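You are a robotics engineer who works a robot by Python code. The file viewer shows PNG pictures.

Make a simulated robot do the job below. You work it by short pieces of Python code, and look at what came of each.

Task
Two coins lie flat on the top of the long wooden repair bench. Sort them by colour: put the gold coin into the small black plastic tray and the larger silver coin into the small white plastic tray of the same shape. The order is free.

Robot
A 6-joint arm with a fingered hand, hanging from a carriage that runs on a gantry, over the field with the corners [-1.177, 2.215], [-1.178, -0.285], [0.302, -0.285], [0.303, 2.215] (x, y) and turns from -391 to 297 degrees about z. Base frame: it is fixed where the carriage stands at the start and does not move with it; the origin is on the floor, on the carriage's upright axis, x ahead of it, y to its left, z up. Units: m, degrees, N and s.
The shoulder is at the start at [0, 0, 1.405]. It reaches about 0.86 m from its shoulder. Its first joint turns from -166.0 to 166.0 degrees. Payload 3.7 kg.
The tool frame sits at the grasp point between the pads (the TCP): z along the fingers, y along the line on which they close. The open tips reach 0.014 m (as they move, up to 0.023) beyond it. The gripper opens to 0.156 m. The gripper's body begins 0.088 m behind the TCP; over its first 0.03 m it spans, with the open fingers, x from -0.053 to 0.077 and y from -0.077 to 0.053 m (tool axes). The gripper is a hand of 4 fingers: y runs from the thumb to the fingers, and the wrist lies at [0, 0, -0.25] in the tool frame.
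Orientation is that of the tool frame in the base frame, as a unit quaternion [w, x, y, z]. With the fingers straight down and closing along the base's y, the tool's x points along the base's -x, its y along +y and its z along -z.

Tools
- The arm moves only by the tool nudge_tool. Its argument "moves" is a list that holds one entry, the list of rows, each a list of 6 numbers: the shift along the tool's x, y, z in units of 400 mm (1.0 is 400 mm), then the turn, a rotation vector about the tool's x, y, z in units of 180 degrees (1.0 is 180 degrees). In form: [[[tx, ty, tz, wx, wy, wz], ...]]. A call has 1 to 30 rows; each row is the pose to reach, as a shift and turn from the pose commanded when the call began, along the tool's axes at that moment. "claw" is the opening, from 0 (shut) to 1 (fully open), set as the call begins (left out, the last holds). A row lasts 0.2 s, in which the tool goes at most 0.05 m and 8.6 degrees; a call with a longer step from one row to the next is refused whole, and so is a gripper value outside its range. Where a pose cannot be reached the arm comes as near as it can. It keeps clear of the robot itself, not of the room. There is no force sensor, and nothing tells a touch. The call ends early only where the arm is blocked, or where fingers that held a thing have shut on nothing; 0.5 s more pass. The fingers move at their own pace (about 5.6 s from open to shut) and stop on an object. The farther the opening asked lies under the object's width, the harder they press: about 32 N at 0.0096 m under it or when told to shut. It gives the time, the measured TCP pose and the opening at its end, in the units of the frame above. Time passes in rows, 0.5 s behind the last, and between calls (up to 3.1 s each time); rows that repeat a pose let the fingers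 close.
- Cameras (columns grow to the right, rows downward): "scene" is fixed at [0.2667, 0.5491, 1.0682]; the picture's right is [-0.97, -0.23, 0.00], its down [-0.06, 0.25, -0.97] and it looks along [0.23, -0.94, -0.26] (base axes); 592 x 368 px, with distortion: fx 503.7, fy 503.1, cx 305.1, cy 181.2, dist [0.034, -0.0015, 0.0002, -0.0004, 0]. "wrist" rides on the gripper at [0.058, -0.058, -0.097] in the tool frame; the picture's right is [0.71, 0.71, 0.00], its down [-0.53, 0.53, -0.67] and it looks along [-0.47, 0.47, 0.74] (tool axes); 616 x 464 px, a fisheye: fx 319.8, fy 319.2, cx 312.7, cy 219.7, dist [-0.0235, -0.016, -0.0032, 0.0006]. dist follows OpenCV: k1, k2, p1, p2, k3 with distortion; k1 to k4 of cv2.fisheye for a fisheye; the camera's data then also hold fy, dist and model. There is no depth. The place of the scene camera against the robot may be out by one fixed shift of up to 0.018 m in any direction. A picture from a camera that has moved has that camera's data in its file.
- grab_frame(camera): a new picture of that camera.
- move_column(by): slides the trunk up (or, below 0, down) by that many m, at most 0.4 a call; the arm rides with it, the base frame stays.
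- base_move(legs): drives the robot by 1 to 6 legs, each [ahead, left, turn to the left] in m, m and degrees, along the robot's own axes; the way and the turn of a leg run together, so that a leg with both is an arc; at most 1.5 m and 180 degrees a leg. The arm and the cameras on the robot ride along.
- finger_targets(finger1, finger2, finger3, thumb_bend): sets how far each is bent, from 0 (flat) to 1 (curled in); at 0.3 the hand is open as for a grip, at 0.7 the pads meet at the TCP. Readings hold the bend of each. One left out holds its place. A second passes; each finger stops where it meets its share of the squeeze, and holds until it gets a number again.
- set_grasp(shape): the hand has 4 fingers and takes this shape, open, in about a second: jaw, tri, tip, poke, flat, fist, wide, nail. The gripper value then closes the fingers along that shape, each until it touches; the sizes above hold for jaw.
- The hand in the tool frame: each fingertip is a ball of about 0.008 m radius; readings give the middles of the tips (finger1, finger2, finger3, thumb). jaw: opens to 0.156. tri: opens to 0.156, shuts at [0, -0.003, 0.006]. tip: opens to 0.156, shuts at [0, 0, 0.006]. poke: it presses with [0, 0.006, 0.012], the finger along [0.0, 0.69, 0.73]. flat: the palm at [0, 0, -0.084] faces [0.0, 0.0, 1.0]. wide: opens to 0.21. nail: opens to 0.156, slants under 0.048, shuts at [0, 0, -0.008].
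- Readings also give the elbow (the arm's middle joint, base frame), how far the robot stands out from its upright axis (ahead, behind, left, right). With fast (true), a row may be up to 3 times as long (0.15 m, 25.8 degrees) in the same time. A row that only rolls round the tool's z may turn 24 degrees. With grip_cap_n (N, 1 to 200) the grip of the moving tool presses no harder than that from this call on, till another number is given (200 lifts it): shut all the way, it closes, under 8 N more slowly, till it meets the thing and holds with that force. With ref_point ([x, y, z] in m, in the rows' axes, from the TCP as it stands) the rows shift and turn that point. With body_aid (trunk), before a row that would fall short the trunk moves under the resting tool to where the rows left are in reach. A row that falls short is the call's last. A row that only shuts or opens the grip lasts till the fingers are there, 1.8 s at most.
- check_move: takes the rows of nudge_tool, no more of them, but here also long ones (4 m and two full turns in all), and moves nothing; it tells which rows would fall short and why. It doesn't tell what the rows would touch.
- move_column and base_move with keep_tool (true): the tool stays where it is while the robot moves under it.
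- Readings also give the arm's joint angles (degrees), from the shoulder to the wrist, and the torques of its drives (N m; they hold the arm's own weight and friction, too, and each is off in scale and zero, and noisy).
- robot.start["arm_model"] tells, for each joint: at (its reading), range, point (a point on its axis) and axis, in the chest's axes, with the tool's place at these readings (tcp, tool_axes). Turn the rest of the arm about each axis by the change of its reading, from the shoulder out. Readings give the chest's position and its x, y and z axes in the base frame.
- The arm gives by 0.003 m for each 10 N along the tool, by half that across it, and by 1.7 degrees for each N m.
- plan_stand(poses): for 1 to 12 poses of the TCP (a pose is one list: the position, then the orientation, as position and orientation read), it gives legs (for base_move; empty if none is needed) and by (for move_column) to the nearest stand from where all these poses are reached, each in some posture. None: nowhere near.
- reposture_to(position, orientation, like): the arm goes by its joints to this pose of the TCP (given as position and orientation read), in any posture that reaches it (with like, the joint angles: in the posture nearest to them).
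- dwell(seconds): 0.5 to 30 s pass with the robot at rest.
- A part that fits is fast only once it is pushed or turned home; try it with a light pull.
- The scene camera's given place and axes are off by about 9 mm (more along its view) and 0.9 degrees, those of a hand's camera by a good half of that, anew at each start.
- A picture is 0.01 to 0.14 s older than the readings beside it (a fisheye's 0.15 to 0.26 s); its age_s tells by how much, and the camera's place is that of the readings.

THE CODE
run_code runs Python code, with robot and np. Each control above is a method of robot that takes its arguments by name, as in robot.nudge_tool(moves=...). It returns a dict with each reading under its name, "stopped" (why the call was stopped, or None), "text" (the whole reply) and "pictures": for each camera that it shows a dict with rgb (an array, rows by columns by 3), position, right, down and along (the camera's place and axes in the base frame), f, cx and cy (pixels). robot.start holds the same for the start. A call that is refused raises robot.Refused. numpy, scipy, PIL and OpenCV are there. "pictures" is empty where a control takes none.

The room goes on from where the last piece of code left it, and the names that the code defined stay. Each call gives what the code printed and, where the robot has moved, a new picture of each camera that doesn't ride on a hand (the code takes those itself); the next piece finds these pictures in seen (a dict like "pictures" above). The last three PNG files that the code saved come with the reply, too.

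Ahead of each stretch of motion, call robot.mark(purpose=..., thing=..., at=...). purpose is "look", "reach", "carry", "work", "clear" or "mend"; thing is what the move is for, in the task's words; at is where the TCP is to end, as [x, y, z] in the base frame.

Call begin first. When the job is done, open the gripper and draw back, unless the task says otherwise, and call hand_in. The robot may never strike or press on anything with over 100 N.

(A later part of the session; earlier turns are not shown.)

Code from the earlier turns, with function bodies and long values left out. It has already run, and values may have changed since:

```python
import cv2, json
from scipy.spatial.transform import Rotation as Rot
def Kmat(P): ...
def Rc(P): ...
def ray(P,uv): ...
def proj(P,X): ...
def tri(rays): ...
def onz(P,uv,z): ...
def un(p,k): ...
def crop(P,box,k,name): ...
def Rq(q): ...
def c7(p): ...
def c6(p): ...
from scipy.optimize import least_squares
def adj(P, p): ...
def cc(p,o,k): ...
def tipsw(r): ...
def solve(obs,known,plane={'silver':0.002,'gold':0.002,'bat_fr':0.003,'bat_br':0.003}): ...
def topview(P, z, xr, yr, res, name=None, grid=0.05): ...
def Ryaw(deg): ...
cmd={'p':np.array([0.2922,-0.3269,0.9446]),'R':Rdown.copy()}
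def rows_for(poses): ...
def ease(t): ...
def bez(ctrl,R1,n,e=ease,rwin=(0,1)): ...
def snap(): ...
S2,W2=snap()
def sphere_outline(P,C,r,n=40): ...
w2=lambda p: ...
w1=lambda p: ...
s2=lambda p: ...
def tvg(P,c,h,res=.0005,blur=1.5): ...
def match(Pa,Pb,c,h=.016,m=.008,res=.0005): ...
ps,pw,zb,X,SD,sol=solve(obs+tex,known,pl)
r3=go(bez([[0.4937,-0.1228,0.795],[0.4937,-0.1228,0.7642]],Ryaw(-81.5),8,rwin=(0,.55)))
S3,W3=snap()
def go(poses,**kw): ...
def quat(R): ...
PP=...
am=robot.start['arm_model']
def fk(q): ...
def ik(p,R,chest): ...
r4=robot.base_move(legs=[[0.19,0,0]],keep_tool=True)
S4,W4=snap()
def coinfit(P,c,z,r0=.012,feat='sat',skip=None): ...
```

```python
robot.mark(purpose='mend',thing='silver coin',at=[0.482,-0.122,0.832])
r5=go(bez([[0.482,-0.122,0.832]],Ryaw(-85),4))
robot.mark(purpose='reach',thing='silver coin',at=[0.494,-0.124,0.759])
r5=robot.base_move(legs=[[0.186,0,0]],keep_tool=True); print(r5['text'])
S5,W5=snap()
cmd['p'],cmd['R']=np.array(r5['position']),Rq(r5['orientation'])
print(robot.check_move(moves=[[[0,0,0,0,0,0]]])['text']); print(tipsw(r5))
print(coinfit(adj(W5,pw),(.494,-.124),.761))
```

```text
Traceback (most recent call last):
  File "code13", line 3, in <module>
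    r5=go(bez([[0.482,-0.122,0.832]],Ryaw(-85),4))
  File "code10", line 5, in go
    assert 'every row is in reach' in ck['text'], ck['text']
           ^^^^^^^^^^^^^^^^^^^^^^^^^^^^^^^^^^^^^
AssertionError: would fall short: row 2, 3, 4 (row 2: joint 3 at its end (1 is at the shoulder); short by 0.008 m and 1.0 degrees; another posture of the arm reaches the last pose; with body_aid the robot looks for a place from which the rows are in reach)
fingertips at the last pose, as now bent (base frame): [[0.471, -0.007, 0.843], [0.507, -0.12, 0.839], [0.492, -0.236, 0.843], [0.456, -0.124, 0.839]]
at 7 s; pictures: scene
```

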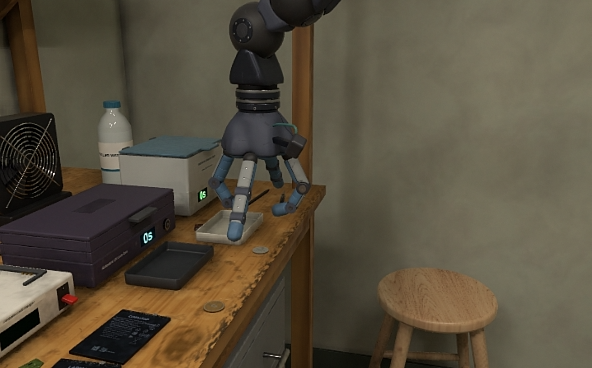

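```python
tp=np.array([0.485,-0.122,0.838])
q,c=ik(tp,Ryaw(-83),np.array(r4['chest position']) if 'chest position' in r4 else np.array([.0046,0,1.405])); print(q,c)
robot.mark(purpose='mend',thing='silver coin',at=tp.tolist())
r5=robot.reposture_to(position=tp.tolist(),orientation=[float(v) for v in quat(Ryaw(-83))],like=np.insert(q,2,0).tolist()); print(r5['text']); print(list(r5.keys()))
```

```text
[ 14.  38.  44.   0. -82. -21.] 0.0
t: 8.8
position: [0.4838, -0.1224, 0.8371]
orientation: [0.001, 0.665, 0.747, -0.001]
width: 0.0348
shape: nail
bend: [0.0, 0.66, 0.0, 0.55]
fingertips: [[0.1155, 0.0002, -0.0128], [-0.0007, 0.0243, -0.0079], [-0.1148, -0.0008, -0.0122], [0.0007, -0.0265, -0.0077]]
joint angles: [14.1, 38.3, 0.0, 43.6, 0.3, -81.8, -21.2]
joint torques: [0.04, 16.95, -0.56, 6.1, 0.18, 0.05, -0.17]
elbow: [0.2355, -0.0583, 1.1639]
trunk travel left (down, up): [-0.552, 0.127]
robot x, y, heading: [0.0038, 0.0023, -0.4]
stands out: [0.558, 0.094, 0.094, 0.248]
chest position: [0.0042, -0.0002, 1.4051]
chest axes: [[1.0, 0.0, 0.0001], [0.0, 1.0, 0.0], [-0.0001, 0.0, 1.0]]
['stopped', 'text', 't', 'position', 'orientation', 'width', 'shape', 'bend', 'fingertips', 'joint angles', 'joint torques', 'elbow', 'trunk travel left (down, up)', 'robot x, y, heading', 'stands out', 'chest position', 'chest axes', 'pictures']
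at 9 s; pictures: scene
```

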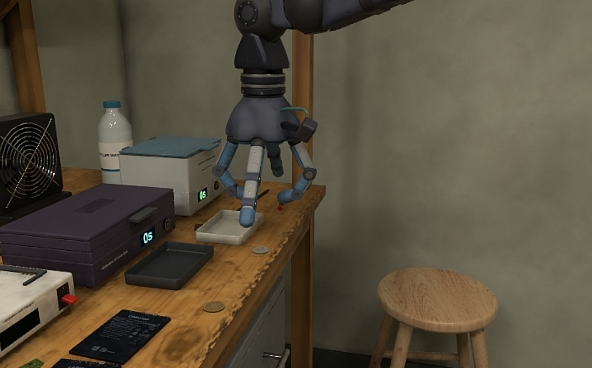

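```python
S5,W5=snap()
robot.mark(purpose='reach',thing='silver coin',at=[0.485,-0.122,0.838])
r6=robot.base_move(legs=[[0.186,0,0]],keep_tool=True); print(r6['text'])
S6,W6=snap()
cmd['p'],cmd['R']=np.array(r6['position']),Rq(r6['orientation'])
print(robot.check_move(moves=[[[0,0,0,0,0,0]]])['text']); print(tipsw(r6))
for P in (W5,W6): print(coinfit(adj(P,pw),(.494,-.124),.761))
crop(W6,(0,0,616,464),2,'w.png')
```

```text
t: 13.0
position: [0.4803, -0.1221, 0.8372]
orientation: [0.0, 0.665, 0.747, 0.0]
width: 0.0348
shape: nail
bend: [0.0, 0.66, 0.0, 0.55]
fingertips: [[0.1155, 0.0002, -0.0128], [-0.0007, 0.0243, -0.0079], [-0.1148, -0.0008, -0.0122], [0.0007, -0.0265, -0.0077]]
joint angles: [22.5, 2.9, 0.0, 98.9, -0.2, -101.8, -29.1]
joint torques: [0.06, 9.29, -0.55, 6.21, 0.03, -0.07, -0.22]
elbow: [0.2321, -0.0213, 1.0644]
trunk travel left (down, up): [-0.552, 0.127]
robot x, y, heading: [0.1846, 0.0014, 0.0]
stands out: [0.373, 0.094, 0.094, 0.249]
chest position: [0.1861, 0.0003, 1.4048]
chest axes: [[1.0, -0.0016, -0.0001], [0.0016, 1.0, 0.0], [0.0001, 0.0, 1.0]]
every row is in reach
fingertips at the last pose, as now bent (base frame): [[0.468, -0.009, 0.849], [0.506, -0.12, 0.846], [0.495, -0.237, 0.85], [0.455, -0.126, 0.846]]
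[[ 0.4671 -0.0074  0.85  ]
 [ 0.5045 -0.12    0.8451]
 [ 0.4928 -0.2362  0.8494]
 [ 0.4539 -0.1245  0.8449]]
(array([ 0.4922, -0.1224]), np.float64(0.02373), np.float64(0.109))
(array([ 0.4921, -0.1236]), np.float64(0.02357), np.float64(0.137))
at 13 s; pictures: scene, w.png
```

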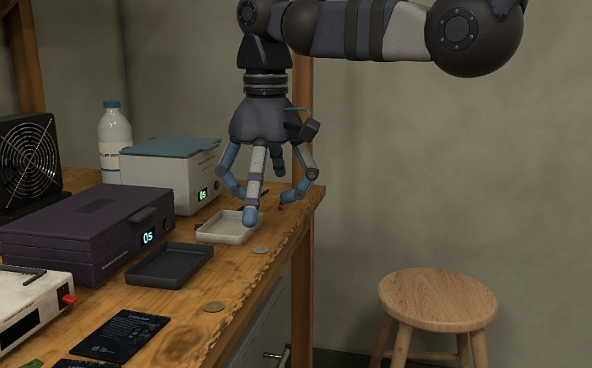

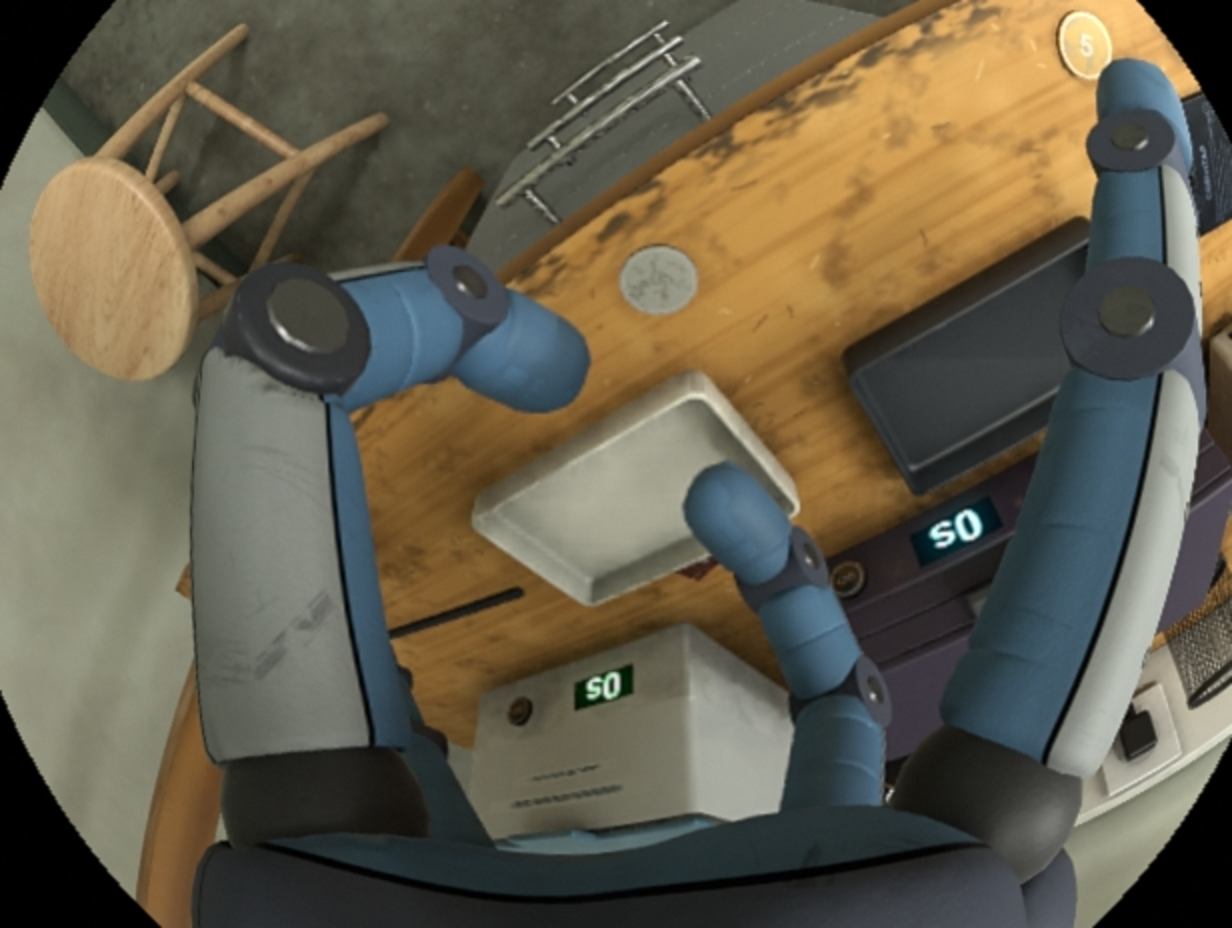

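```python
cmd['p']=np.array([0.4809,-0.1228,0.8374])
robot.mark(purpose='reach',thing='silver coin',at=[0.493,-0.123,0.759])
r7=go(bez([[0.493,-0.123,0.815],[0.493,-0.123,0.79],[0.493,-0.123,0.7645]],Ryaw(-81.5),9,rwin=(0,.55)))
S7,W7=snap()
crop(S7,(190,190,330,310),9,'s.png'); crop(W7,(220,120,440,320),6,'w.png')
print(tipsw(r7))
for z in(.757,.759,.761,.763):
    print(z,[coinfit(adj(P,pw),(.493,-.123),z) for P in (W7,W6)])
```

```text
t: 15.1
position: [0.4937, -0.1215, 0.7651]
orientation: [-0.002, 0.653, 0.758, -0.001]
width: 0.0348
shape: nail
bend: [0.0, 0.66, 0.0, 0.55]
fingertips: [[0.1155, 0.0002, -0.0128], [-0.0007, 0.0243, -0.0079], [-0.1148, -0.0008, -0.0122], [0.0007, -0.0265, -0.0077]]
joint angles: [21.3, 6.0, 0.0, 79.3, 0.9, -85.6, -30.8]
joint torques: [-0.61, 9.76, -0.29, 6.44, 0.13, -0.06, -0.23]
elbow: [0.2519, -0.0253, 1.0708]
joints allow a turn about the tool's z of: [200.0, -140.0]
trunk travel left (down, up): [-0.552, 0.127]
robot x, y, heading: [0.1846, 0.0014, 0.0]
stands out: [0.385, 0.094, 0.094, 0.248]
chest position: [0.1861, 0.0004, 1.4048]
chest axes: [[1.0, -0.0016, 0.0], [0.0016, 1.0, 0.0], [0.0, 0.0, 1.0]]
stopped None cmd [ 0.493  -0.123   0.7645]
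[[ 0.4769 -0.0073  0.7781]
 [ 0.5179 -0.1186  0.7729]
 [ 0.51   -0.2352  0.7771]
 [ 0.4674 -0.1247  0.7729]]
0.757 [(array([ 0.4955, -0.1241]), np.float64(0.02451), np.float64(0.109)), (array([ 0.4939, -0.1248]), np.float64(0.02411), np.float64(0.156))]
0.759 [(array([ 0.4942, -0.1231]), np.float64(0.02404), np.float64(0.107)), (array([ 0.493 , -0.1242]), np.float64(0.02383), np.float64(0.149))]
0.761 [(array([ 0.4929, -0.1223]), np.float64(0.02359), np.float64(0.095)), (array([ 0.4921, -0.1236]), np.float64(0.02356), np.float64(0.14))]
0.763 [(array([ 0.4916, -0.1214]), np.float64(0.02312), np.float64(0.098)), (array([ 0.4912, -0.1231]), np.float64(0.02334), np.float64(0.156))]
at 15 s; pictures: scene, s.png, w.png
```

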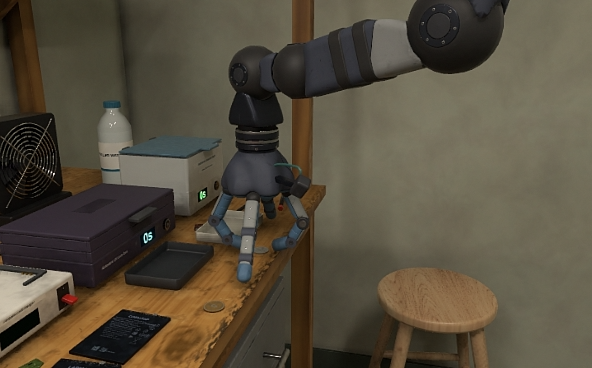

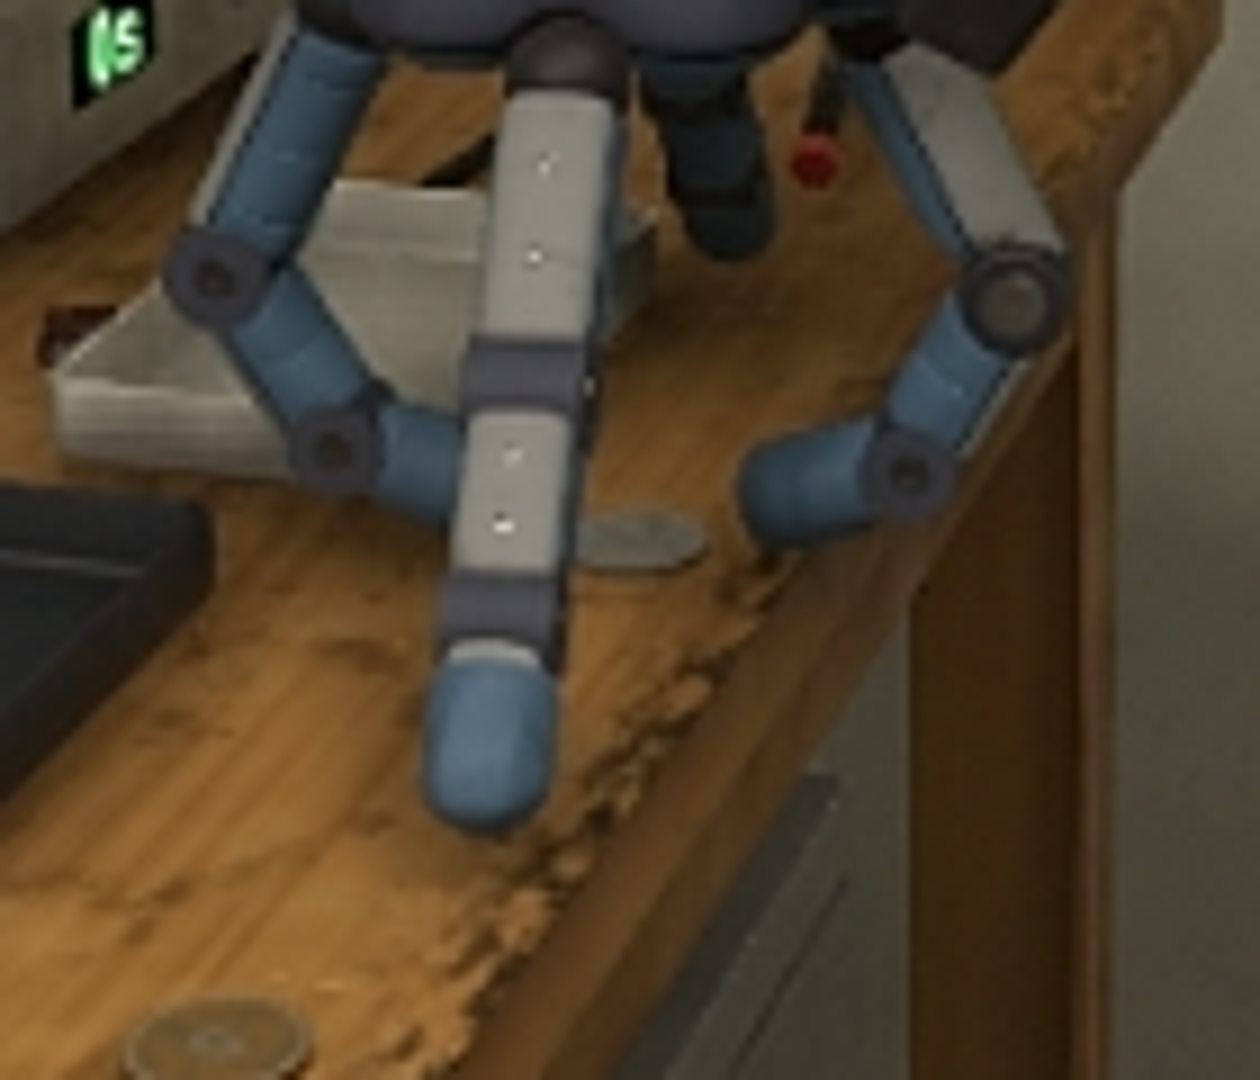

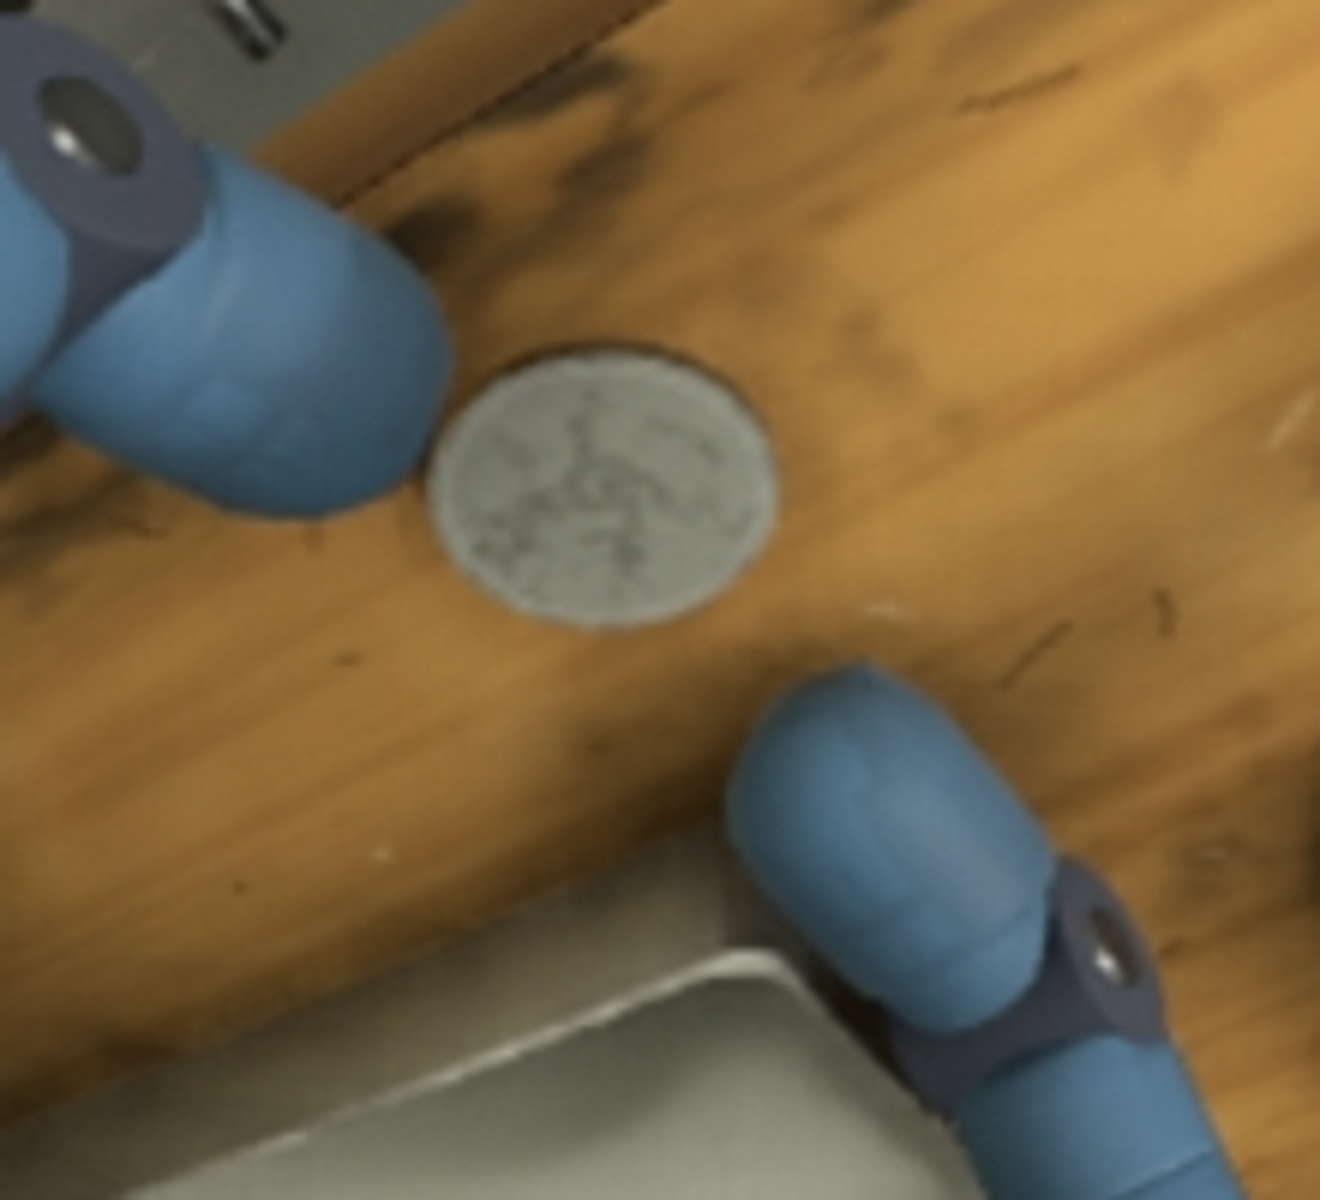

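```python
r8=go(bez([[0.4932,-0.1235,0.7582]],Ryaw(-81.5),4))
S8,W8=snap()
crop(S8,(190,190,330,310),9,'s.png'); crop(W8,(220,120,440,320),6,'w.png')
print(tipsw(r8)); print(coinfit(adj(W8,pw),(.493,-.123),.761))
```

```text
t: 16.1
position: [0.4943, -0.1237, 0.7609]
orientation: [-0.001, 0.653, 0.758, -0.001]
width: 0.0358
shape: nail
bend: [0.0, 0.67, 0.0, 0.55]
fingertips: [[0.1155, 0.0002, -0.0128], [-0.0007, 0.0243, -0.0079], [-0.1148, -0.0008, -0.0122], [-0.0002, -0.0256, -0.0088]]
joint angles: [21.5, 6.2, 0.0, 78.0, 0.7, -84.4, -30.8]
joint torques: [-0.36, 8.25, -0.51, 4.9, 0.21, 0.28, -0.28]
elbow: [0.2526, -0.0268, 1.0713]
joints allow a turn about the tool's z of: [200.0, -140.0]
trunk travel left (down, up): [-0.552, 0.127]
robot x, y, heading: [0.1846, 0.0014, 0.0]
stands out: [0.386, 0.094, 0.094, 0.249]
chest position: [0.1861, 0.0004, 1.4049]
chest axes: [[1.0, -0.0016, 0.0001], [0.0016, 1.0, 0.0], [-0.0001, 0.0, 1.0]]
stopped None cmd [ 0.4932 -0.1235  0.7582]
[[ 0.4774 -0.0094  0.7737]
 [ 0.5185 -0.1208  0.7687]
 [ 0.5105 -0.2374  0.7731]
 [ 0.469  -0.1277  0.7698]]
(array([ 0.4946, -0.123 ]), np.float64(0.02428), np.float64(0.087))
at 16 s; pictures: scene, s.png, w.png
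```

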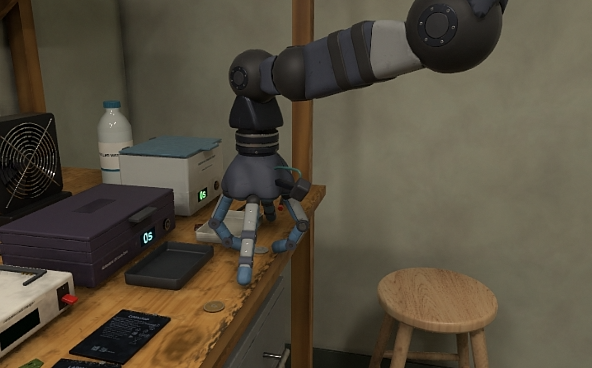

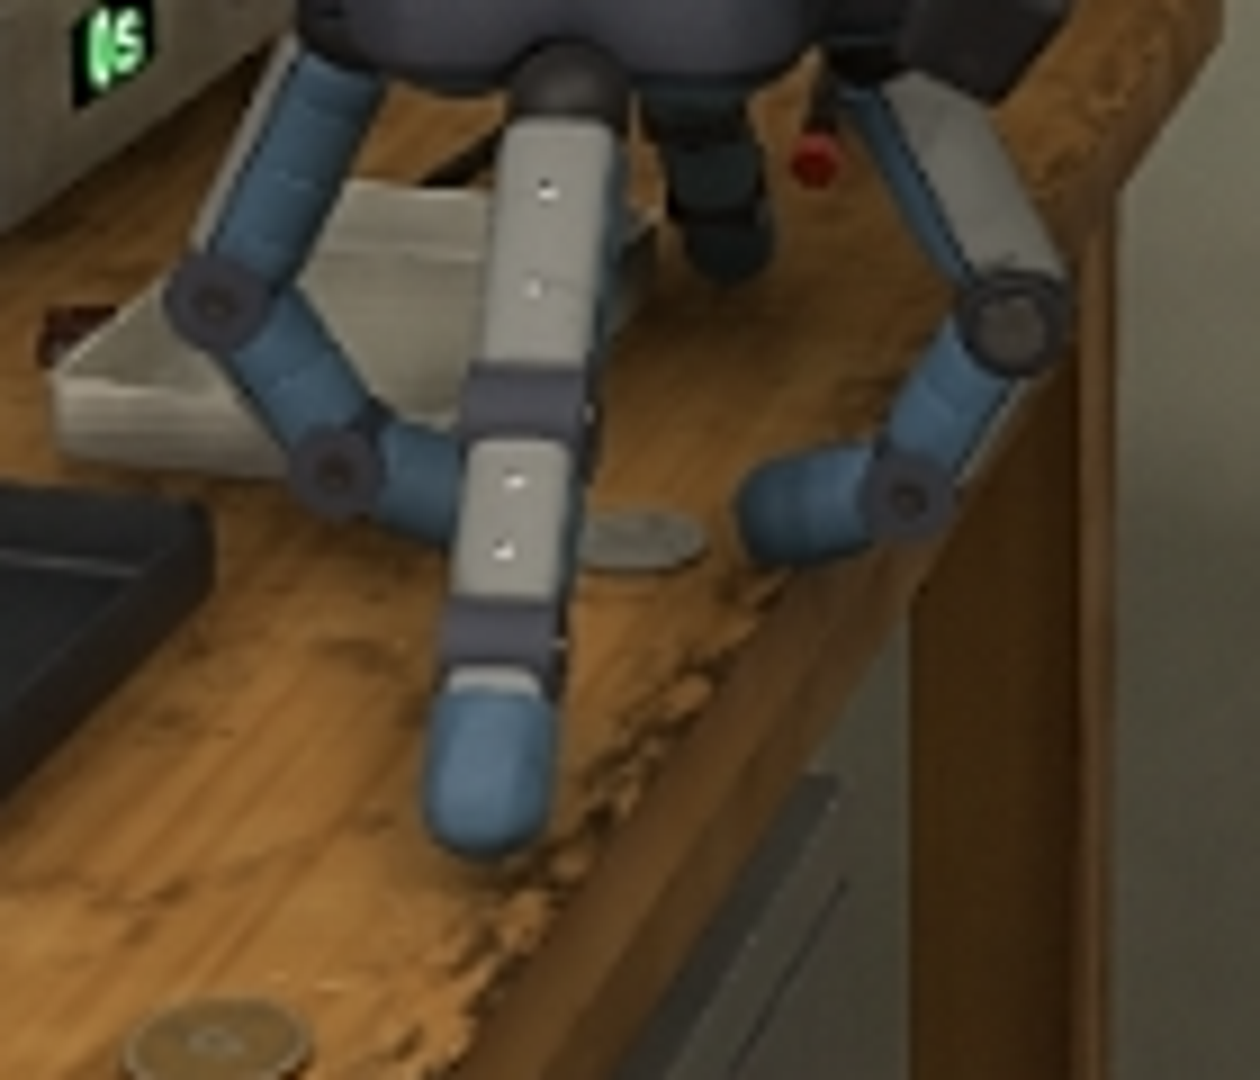

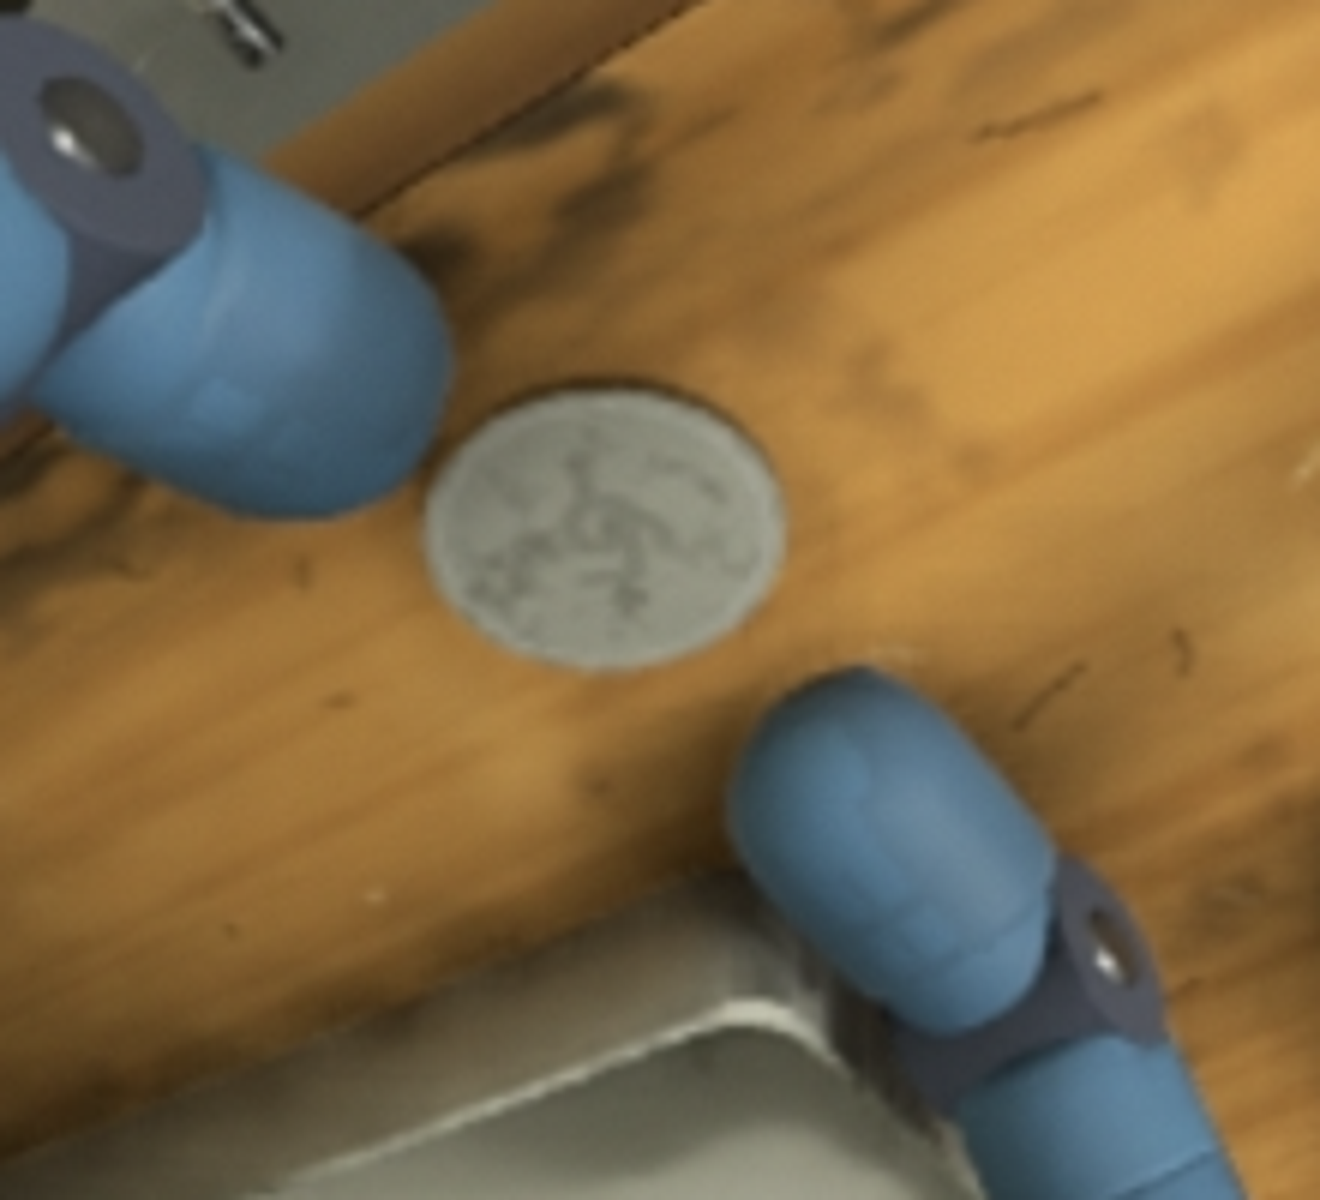

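```python
r9=go([(cmd['p'],cmd['R'])],claw=0,grip_cap_n=5)
S9,W9=snap()
crop(S9,(190,190,330,310),9,'s.png'); crop(W9,(220,120,440,320),6,'w.png')
```

```text
t: 17.8
position: [0.4927, -0.1239, 0.7603]
orientation: [0.0, 0.653, 0.758, -0.001]
width: 0.018
shape: nail
bend: [0.09, 0.71, 0.09, 0.59]
fingertips: [[0.1094, -0.0003, -0.0069], [-0.0001, 0.0168, -0.008], [-0.1086, -0.0002, -0.0059], [-0.0001, -0.0187, -0.0087]]
joint angles: [21.6, 6.2, 0.0, 78.2, 0.6, -84.4, -30.8]
joint torques: [-0.3, 7.94, -0.51, 5.18, 0.14, -0.09, -0.16]
elbow: [0.2506, -0.0273, 1.074]
joints allow a turn about the tool's z of: [200.0, -140.0]
trunk travel left (down, up): [-0.552, 0.127]
robot x, y, heading: [0.1846, 0.0014, 0.0]
stands out: [0.379, 0.094, 0.094, 0.244]
chest position: [0.1862, 0.0003, 1.4048]
chest axes: [[1.0, -0.0016, 0.0001], [0.0016, 1.0, 0.0], [-0.0001, 0.0, 1.0]]
stopped None cmd [ 0.4932 -0.1235  0.7582]
at 18 s; pictures: scene, s.png, w.png
```

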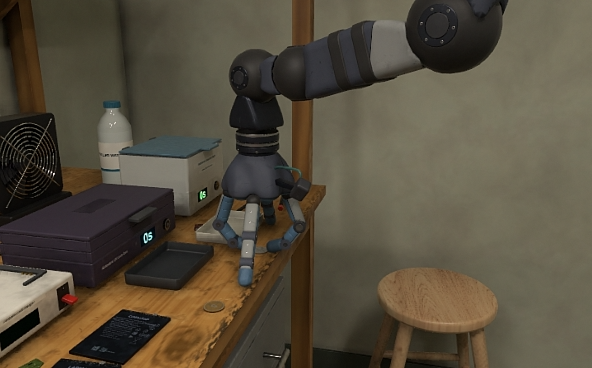

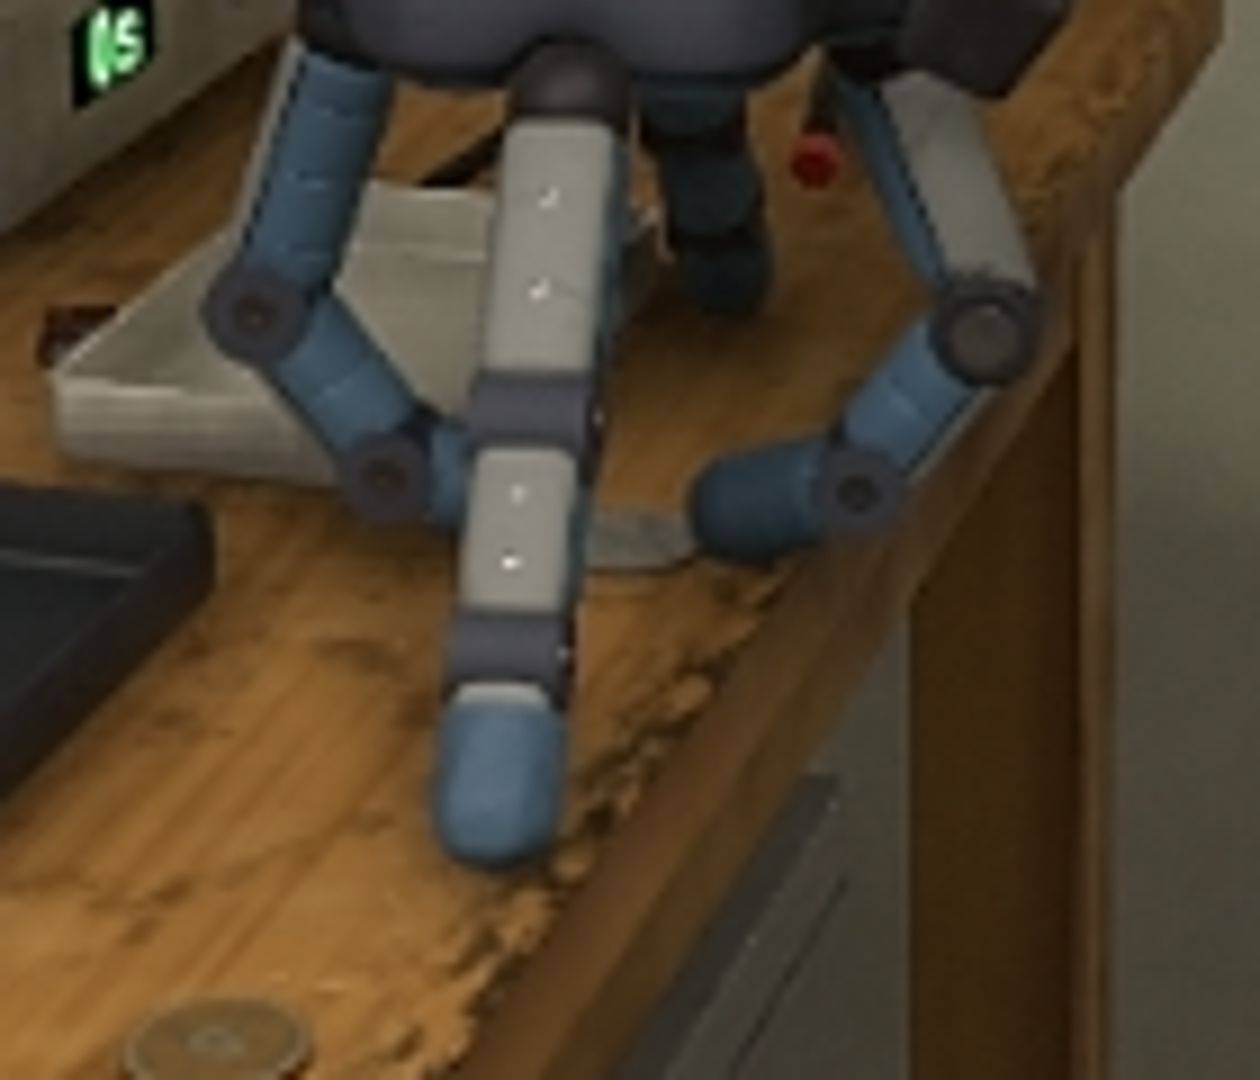

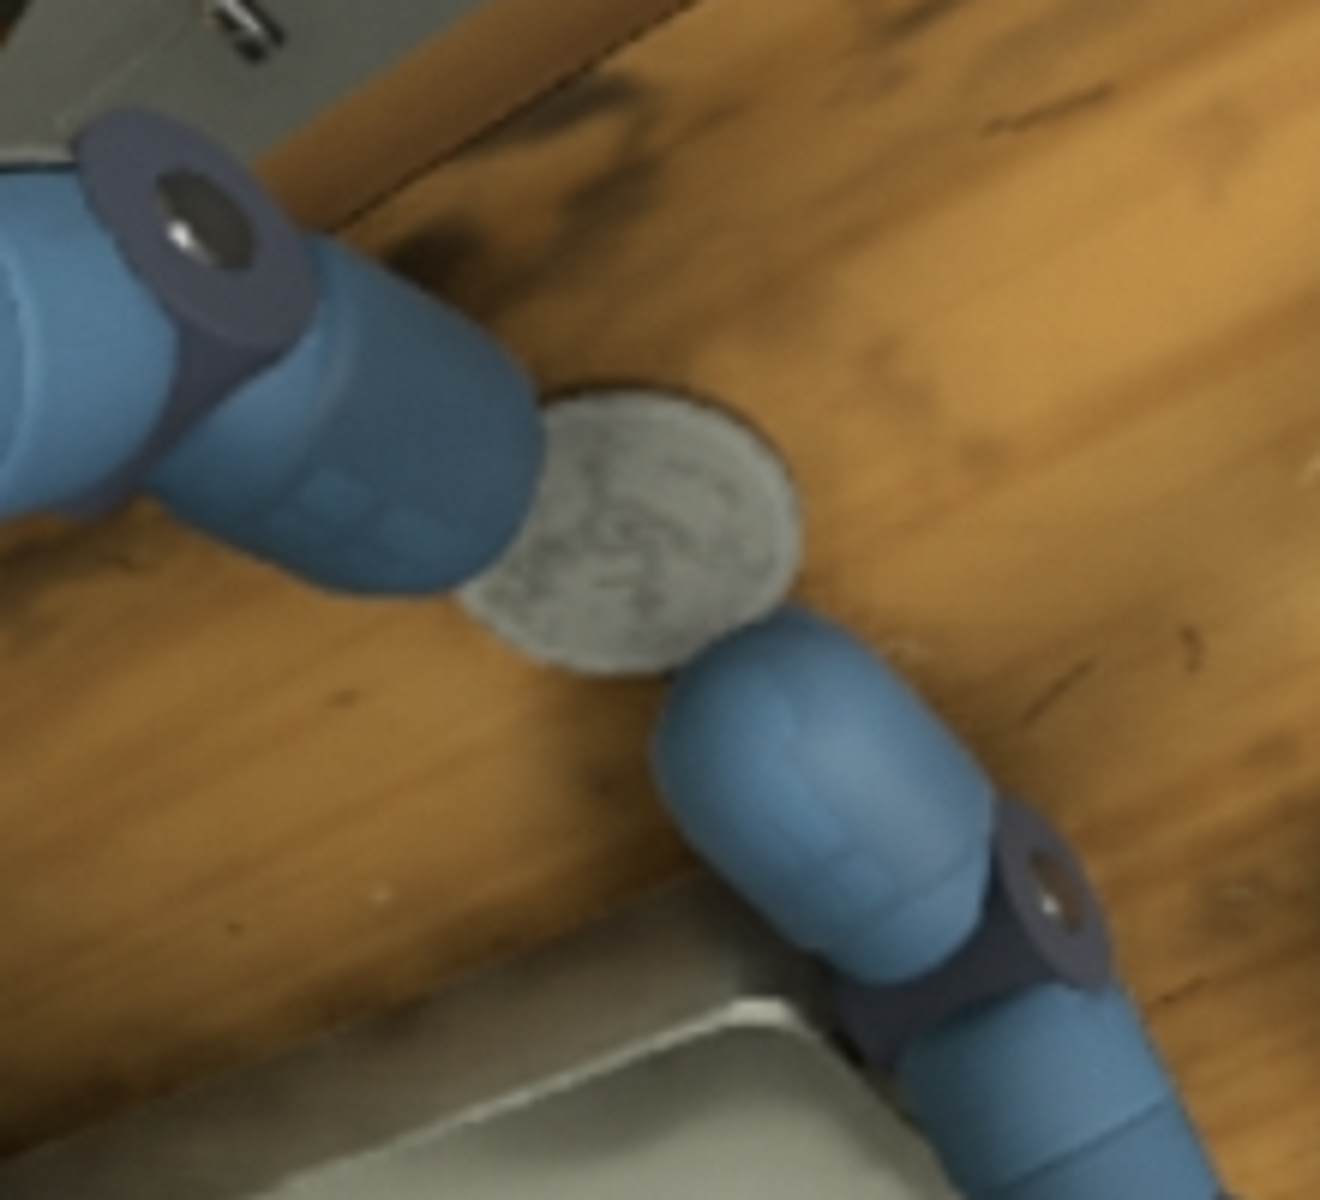

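```python
robot.mark(purpose='carry',thing='silver coin',at=[0.563,-0.186,0.772])
p0=cmd['p'].copy()
r10=go([(p0+[0,0,dz],cmd['R']) for dz in(.004,.011,.019,.027,.035)])
S10,W10=snap()
crop(S10,(190,170,330,290),9,'s.png'); crop(W10,(0,0,616,464),2,'w.png')
```

```text
t: 19.3
position: [0.4926, -0.1229, 0.7929]
orientation: [0.0, 0.653, 0.758, 0.0]
width: 0.0175
shape: nail
bend: [0.2, 0.71, 0.23, 0.59]
fingertips: [[0.0979, -0.0001, 0.001], [-0.0001, 0.0168, -0.008], [-0.0943, 0.0005, 0.0036], [0.0003, -0.0169, -0.008]]
joint angles: [21.6, 5.0, 0.0, 86.8, 0.6, -91.9, -30.8]
joint torques: [-0.17, 9.37, -0.34, 6.39, 0.17, -0.02, -0.22]
elbow: [0.2467, -0.0239, 1.0703]
joints allow a turn about the tool's z of: [220.0, -160.0]
trunk travel left (down, up): [-0.552, 0.127]
robot x, y, heading: [0.1846, 0.0014, 0.0]
stands out: [0.378, 0.094, 0.094, 0.227]
chest position: [0.1861, 0.0003, 1.4048]
chest axes: [[1.0, -0.0016, 0.0], [0.0016, 1.0, 0.0], [0.0, 0.0, 1.0]]
stopped None cmd [ 0.4932 -0.1235  0.7932]
at 19 s; pictures: scene, s.png, w.png
```

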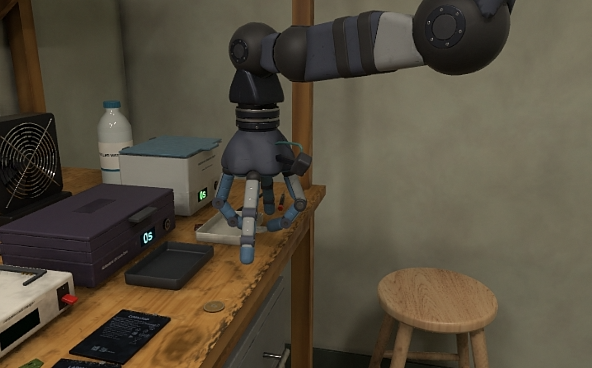

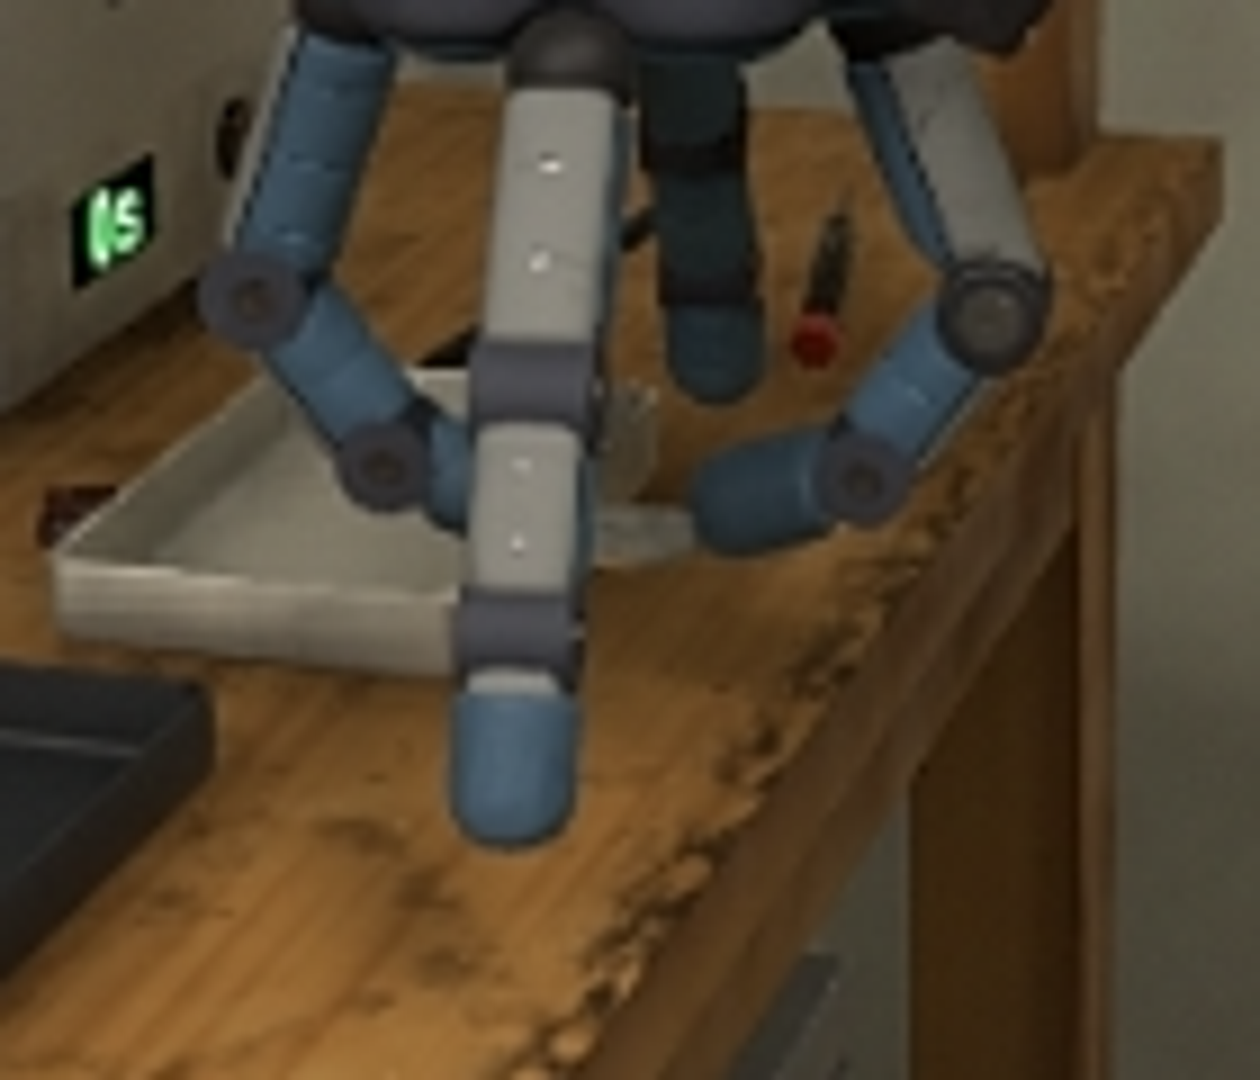

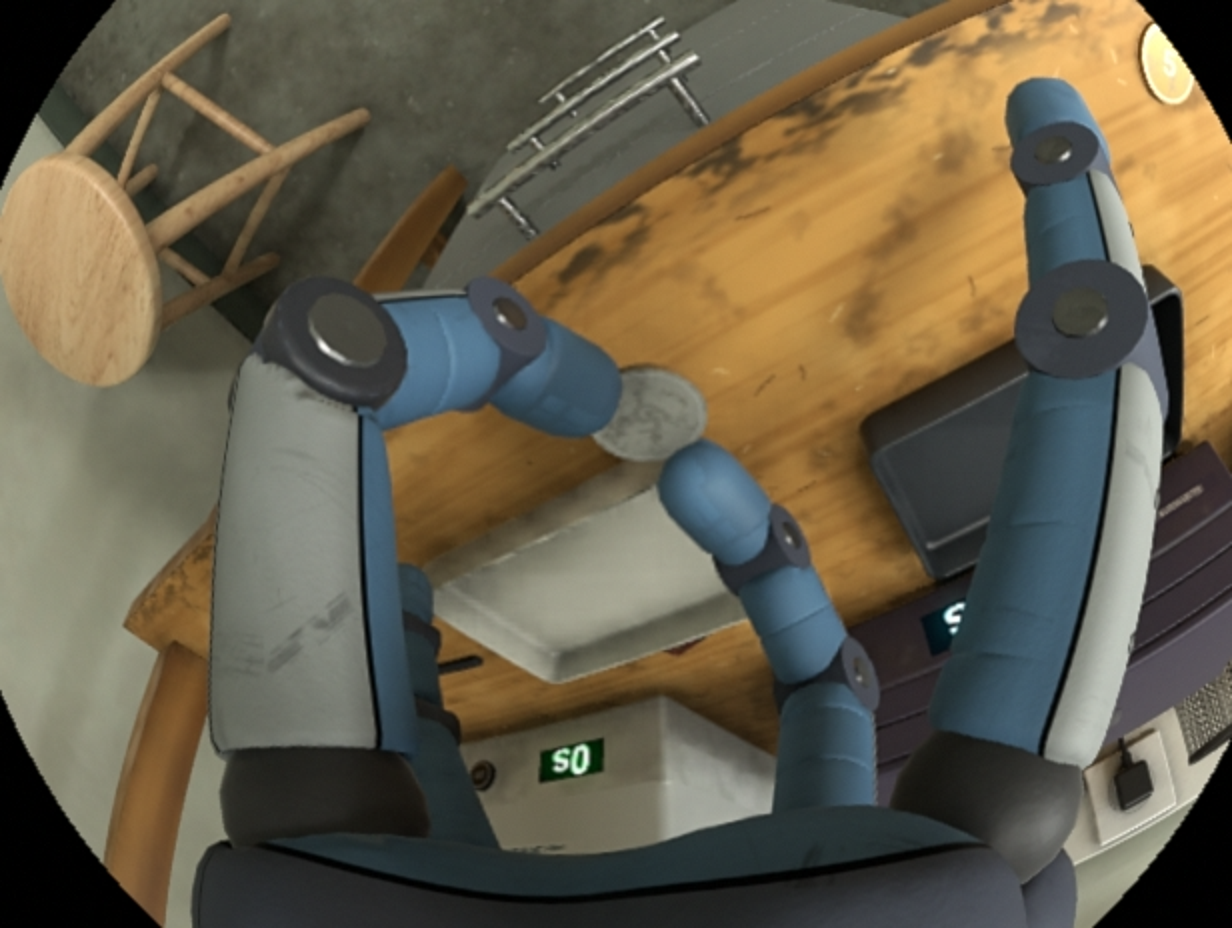

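```python
r11=go(bez([[0.495,-0.125,0.815],[0.5625,-0.186,0.815],[0.5625,-0.186,0.81],[0.5625,-0.186,0.788]],Ryaw(-60),11,rwin=(0,.8)))
S11,W11=snap()
crop(S11,(150,150,310,290),8,'s.png'); crop(W11,(0,0,616,464),2,'w.png'); print(tipsw(r11))
```

```text
t: 21.8
position: [0.5626, -0.1862, 0.7895]
orientation: [0.001, 0.501, 0.865, -0.002]
width: 0.017
shape: nail
bend: [0.23, 0.71, 0.24, 0.59]
fingertips: [[0.0935, 0.0006, 0.0026], [0.0009, 0.0156, -0.0075], [-0.0943, 0.0005, 0.0036], [0.0003, -0.0184, -0.0068]]
joint angles: [25.7, 22.1, 0.0, 61.4, 2.2, -83.4, -57.8]
joint torques: [0.19, 13.7, -0.15, 6.81, 0.02, 0.0, -0.2]
elbow: [0.3311, -0.0685, 1.1062]
joints allow a turn about the tool's z of: [230.0, -120.0]
trunk travel left (down, up): [-0.552, 0.127]
robot x, y, heading: [0.1846, 0.0014, 0.0]
stands out: [0.443, 0.094, 0.094, 0.28]
chest position: [0.1861, 0.0003, 1.4048]
chest axes: [[1.0, -0.0016, 0.0], [0.0016, 1.0, 0.0], [0.0, 0.0, 1.0]]
stopped None cmd [ 0.5625 -0.186   0.788 ]
[[ 0.5166 -0.1048  0.7865]
 [ 0.5757 -0.1776  0.797 ]
 [ 0.61   -0.2678  0.7863]
 [ 0.5465 -0.1951  0.7963]]
at 22 s; pictures: scene, s.png, w.png
```

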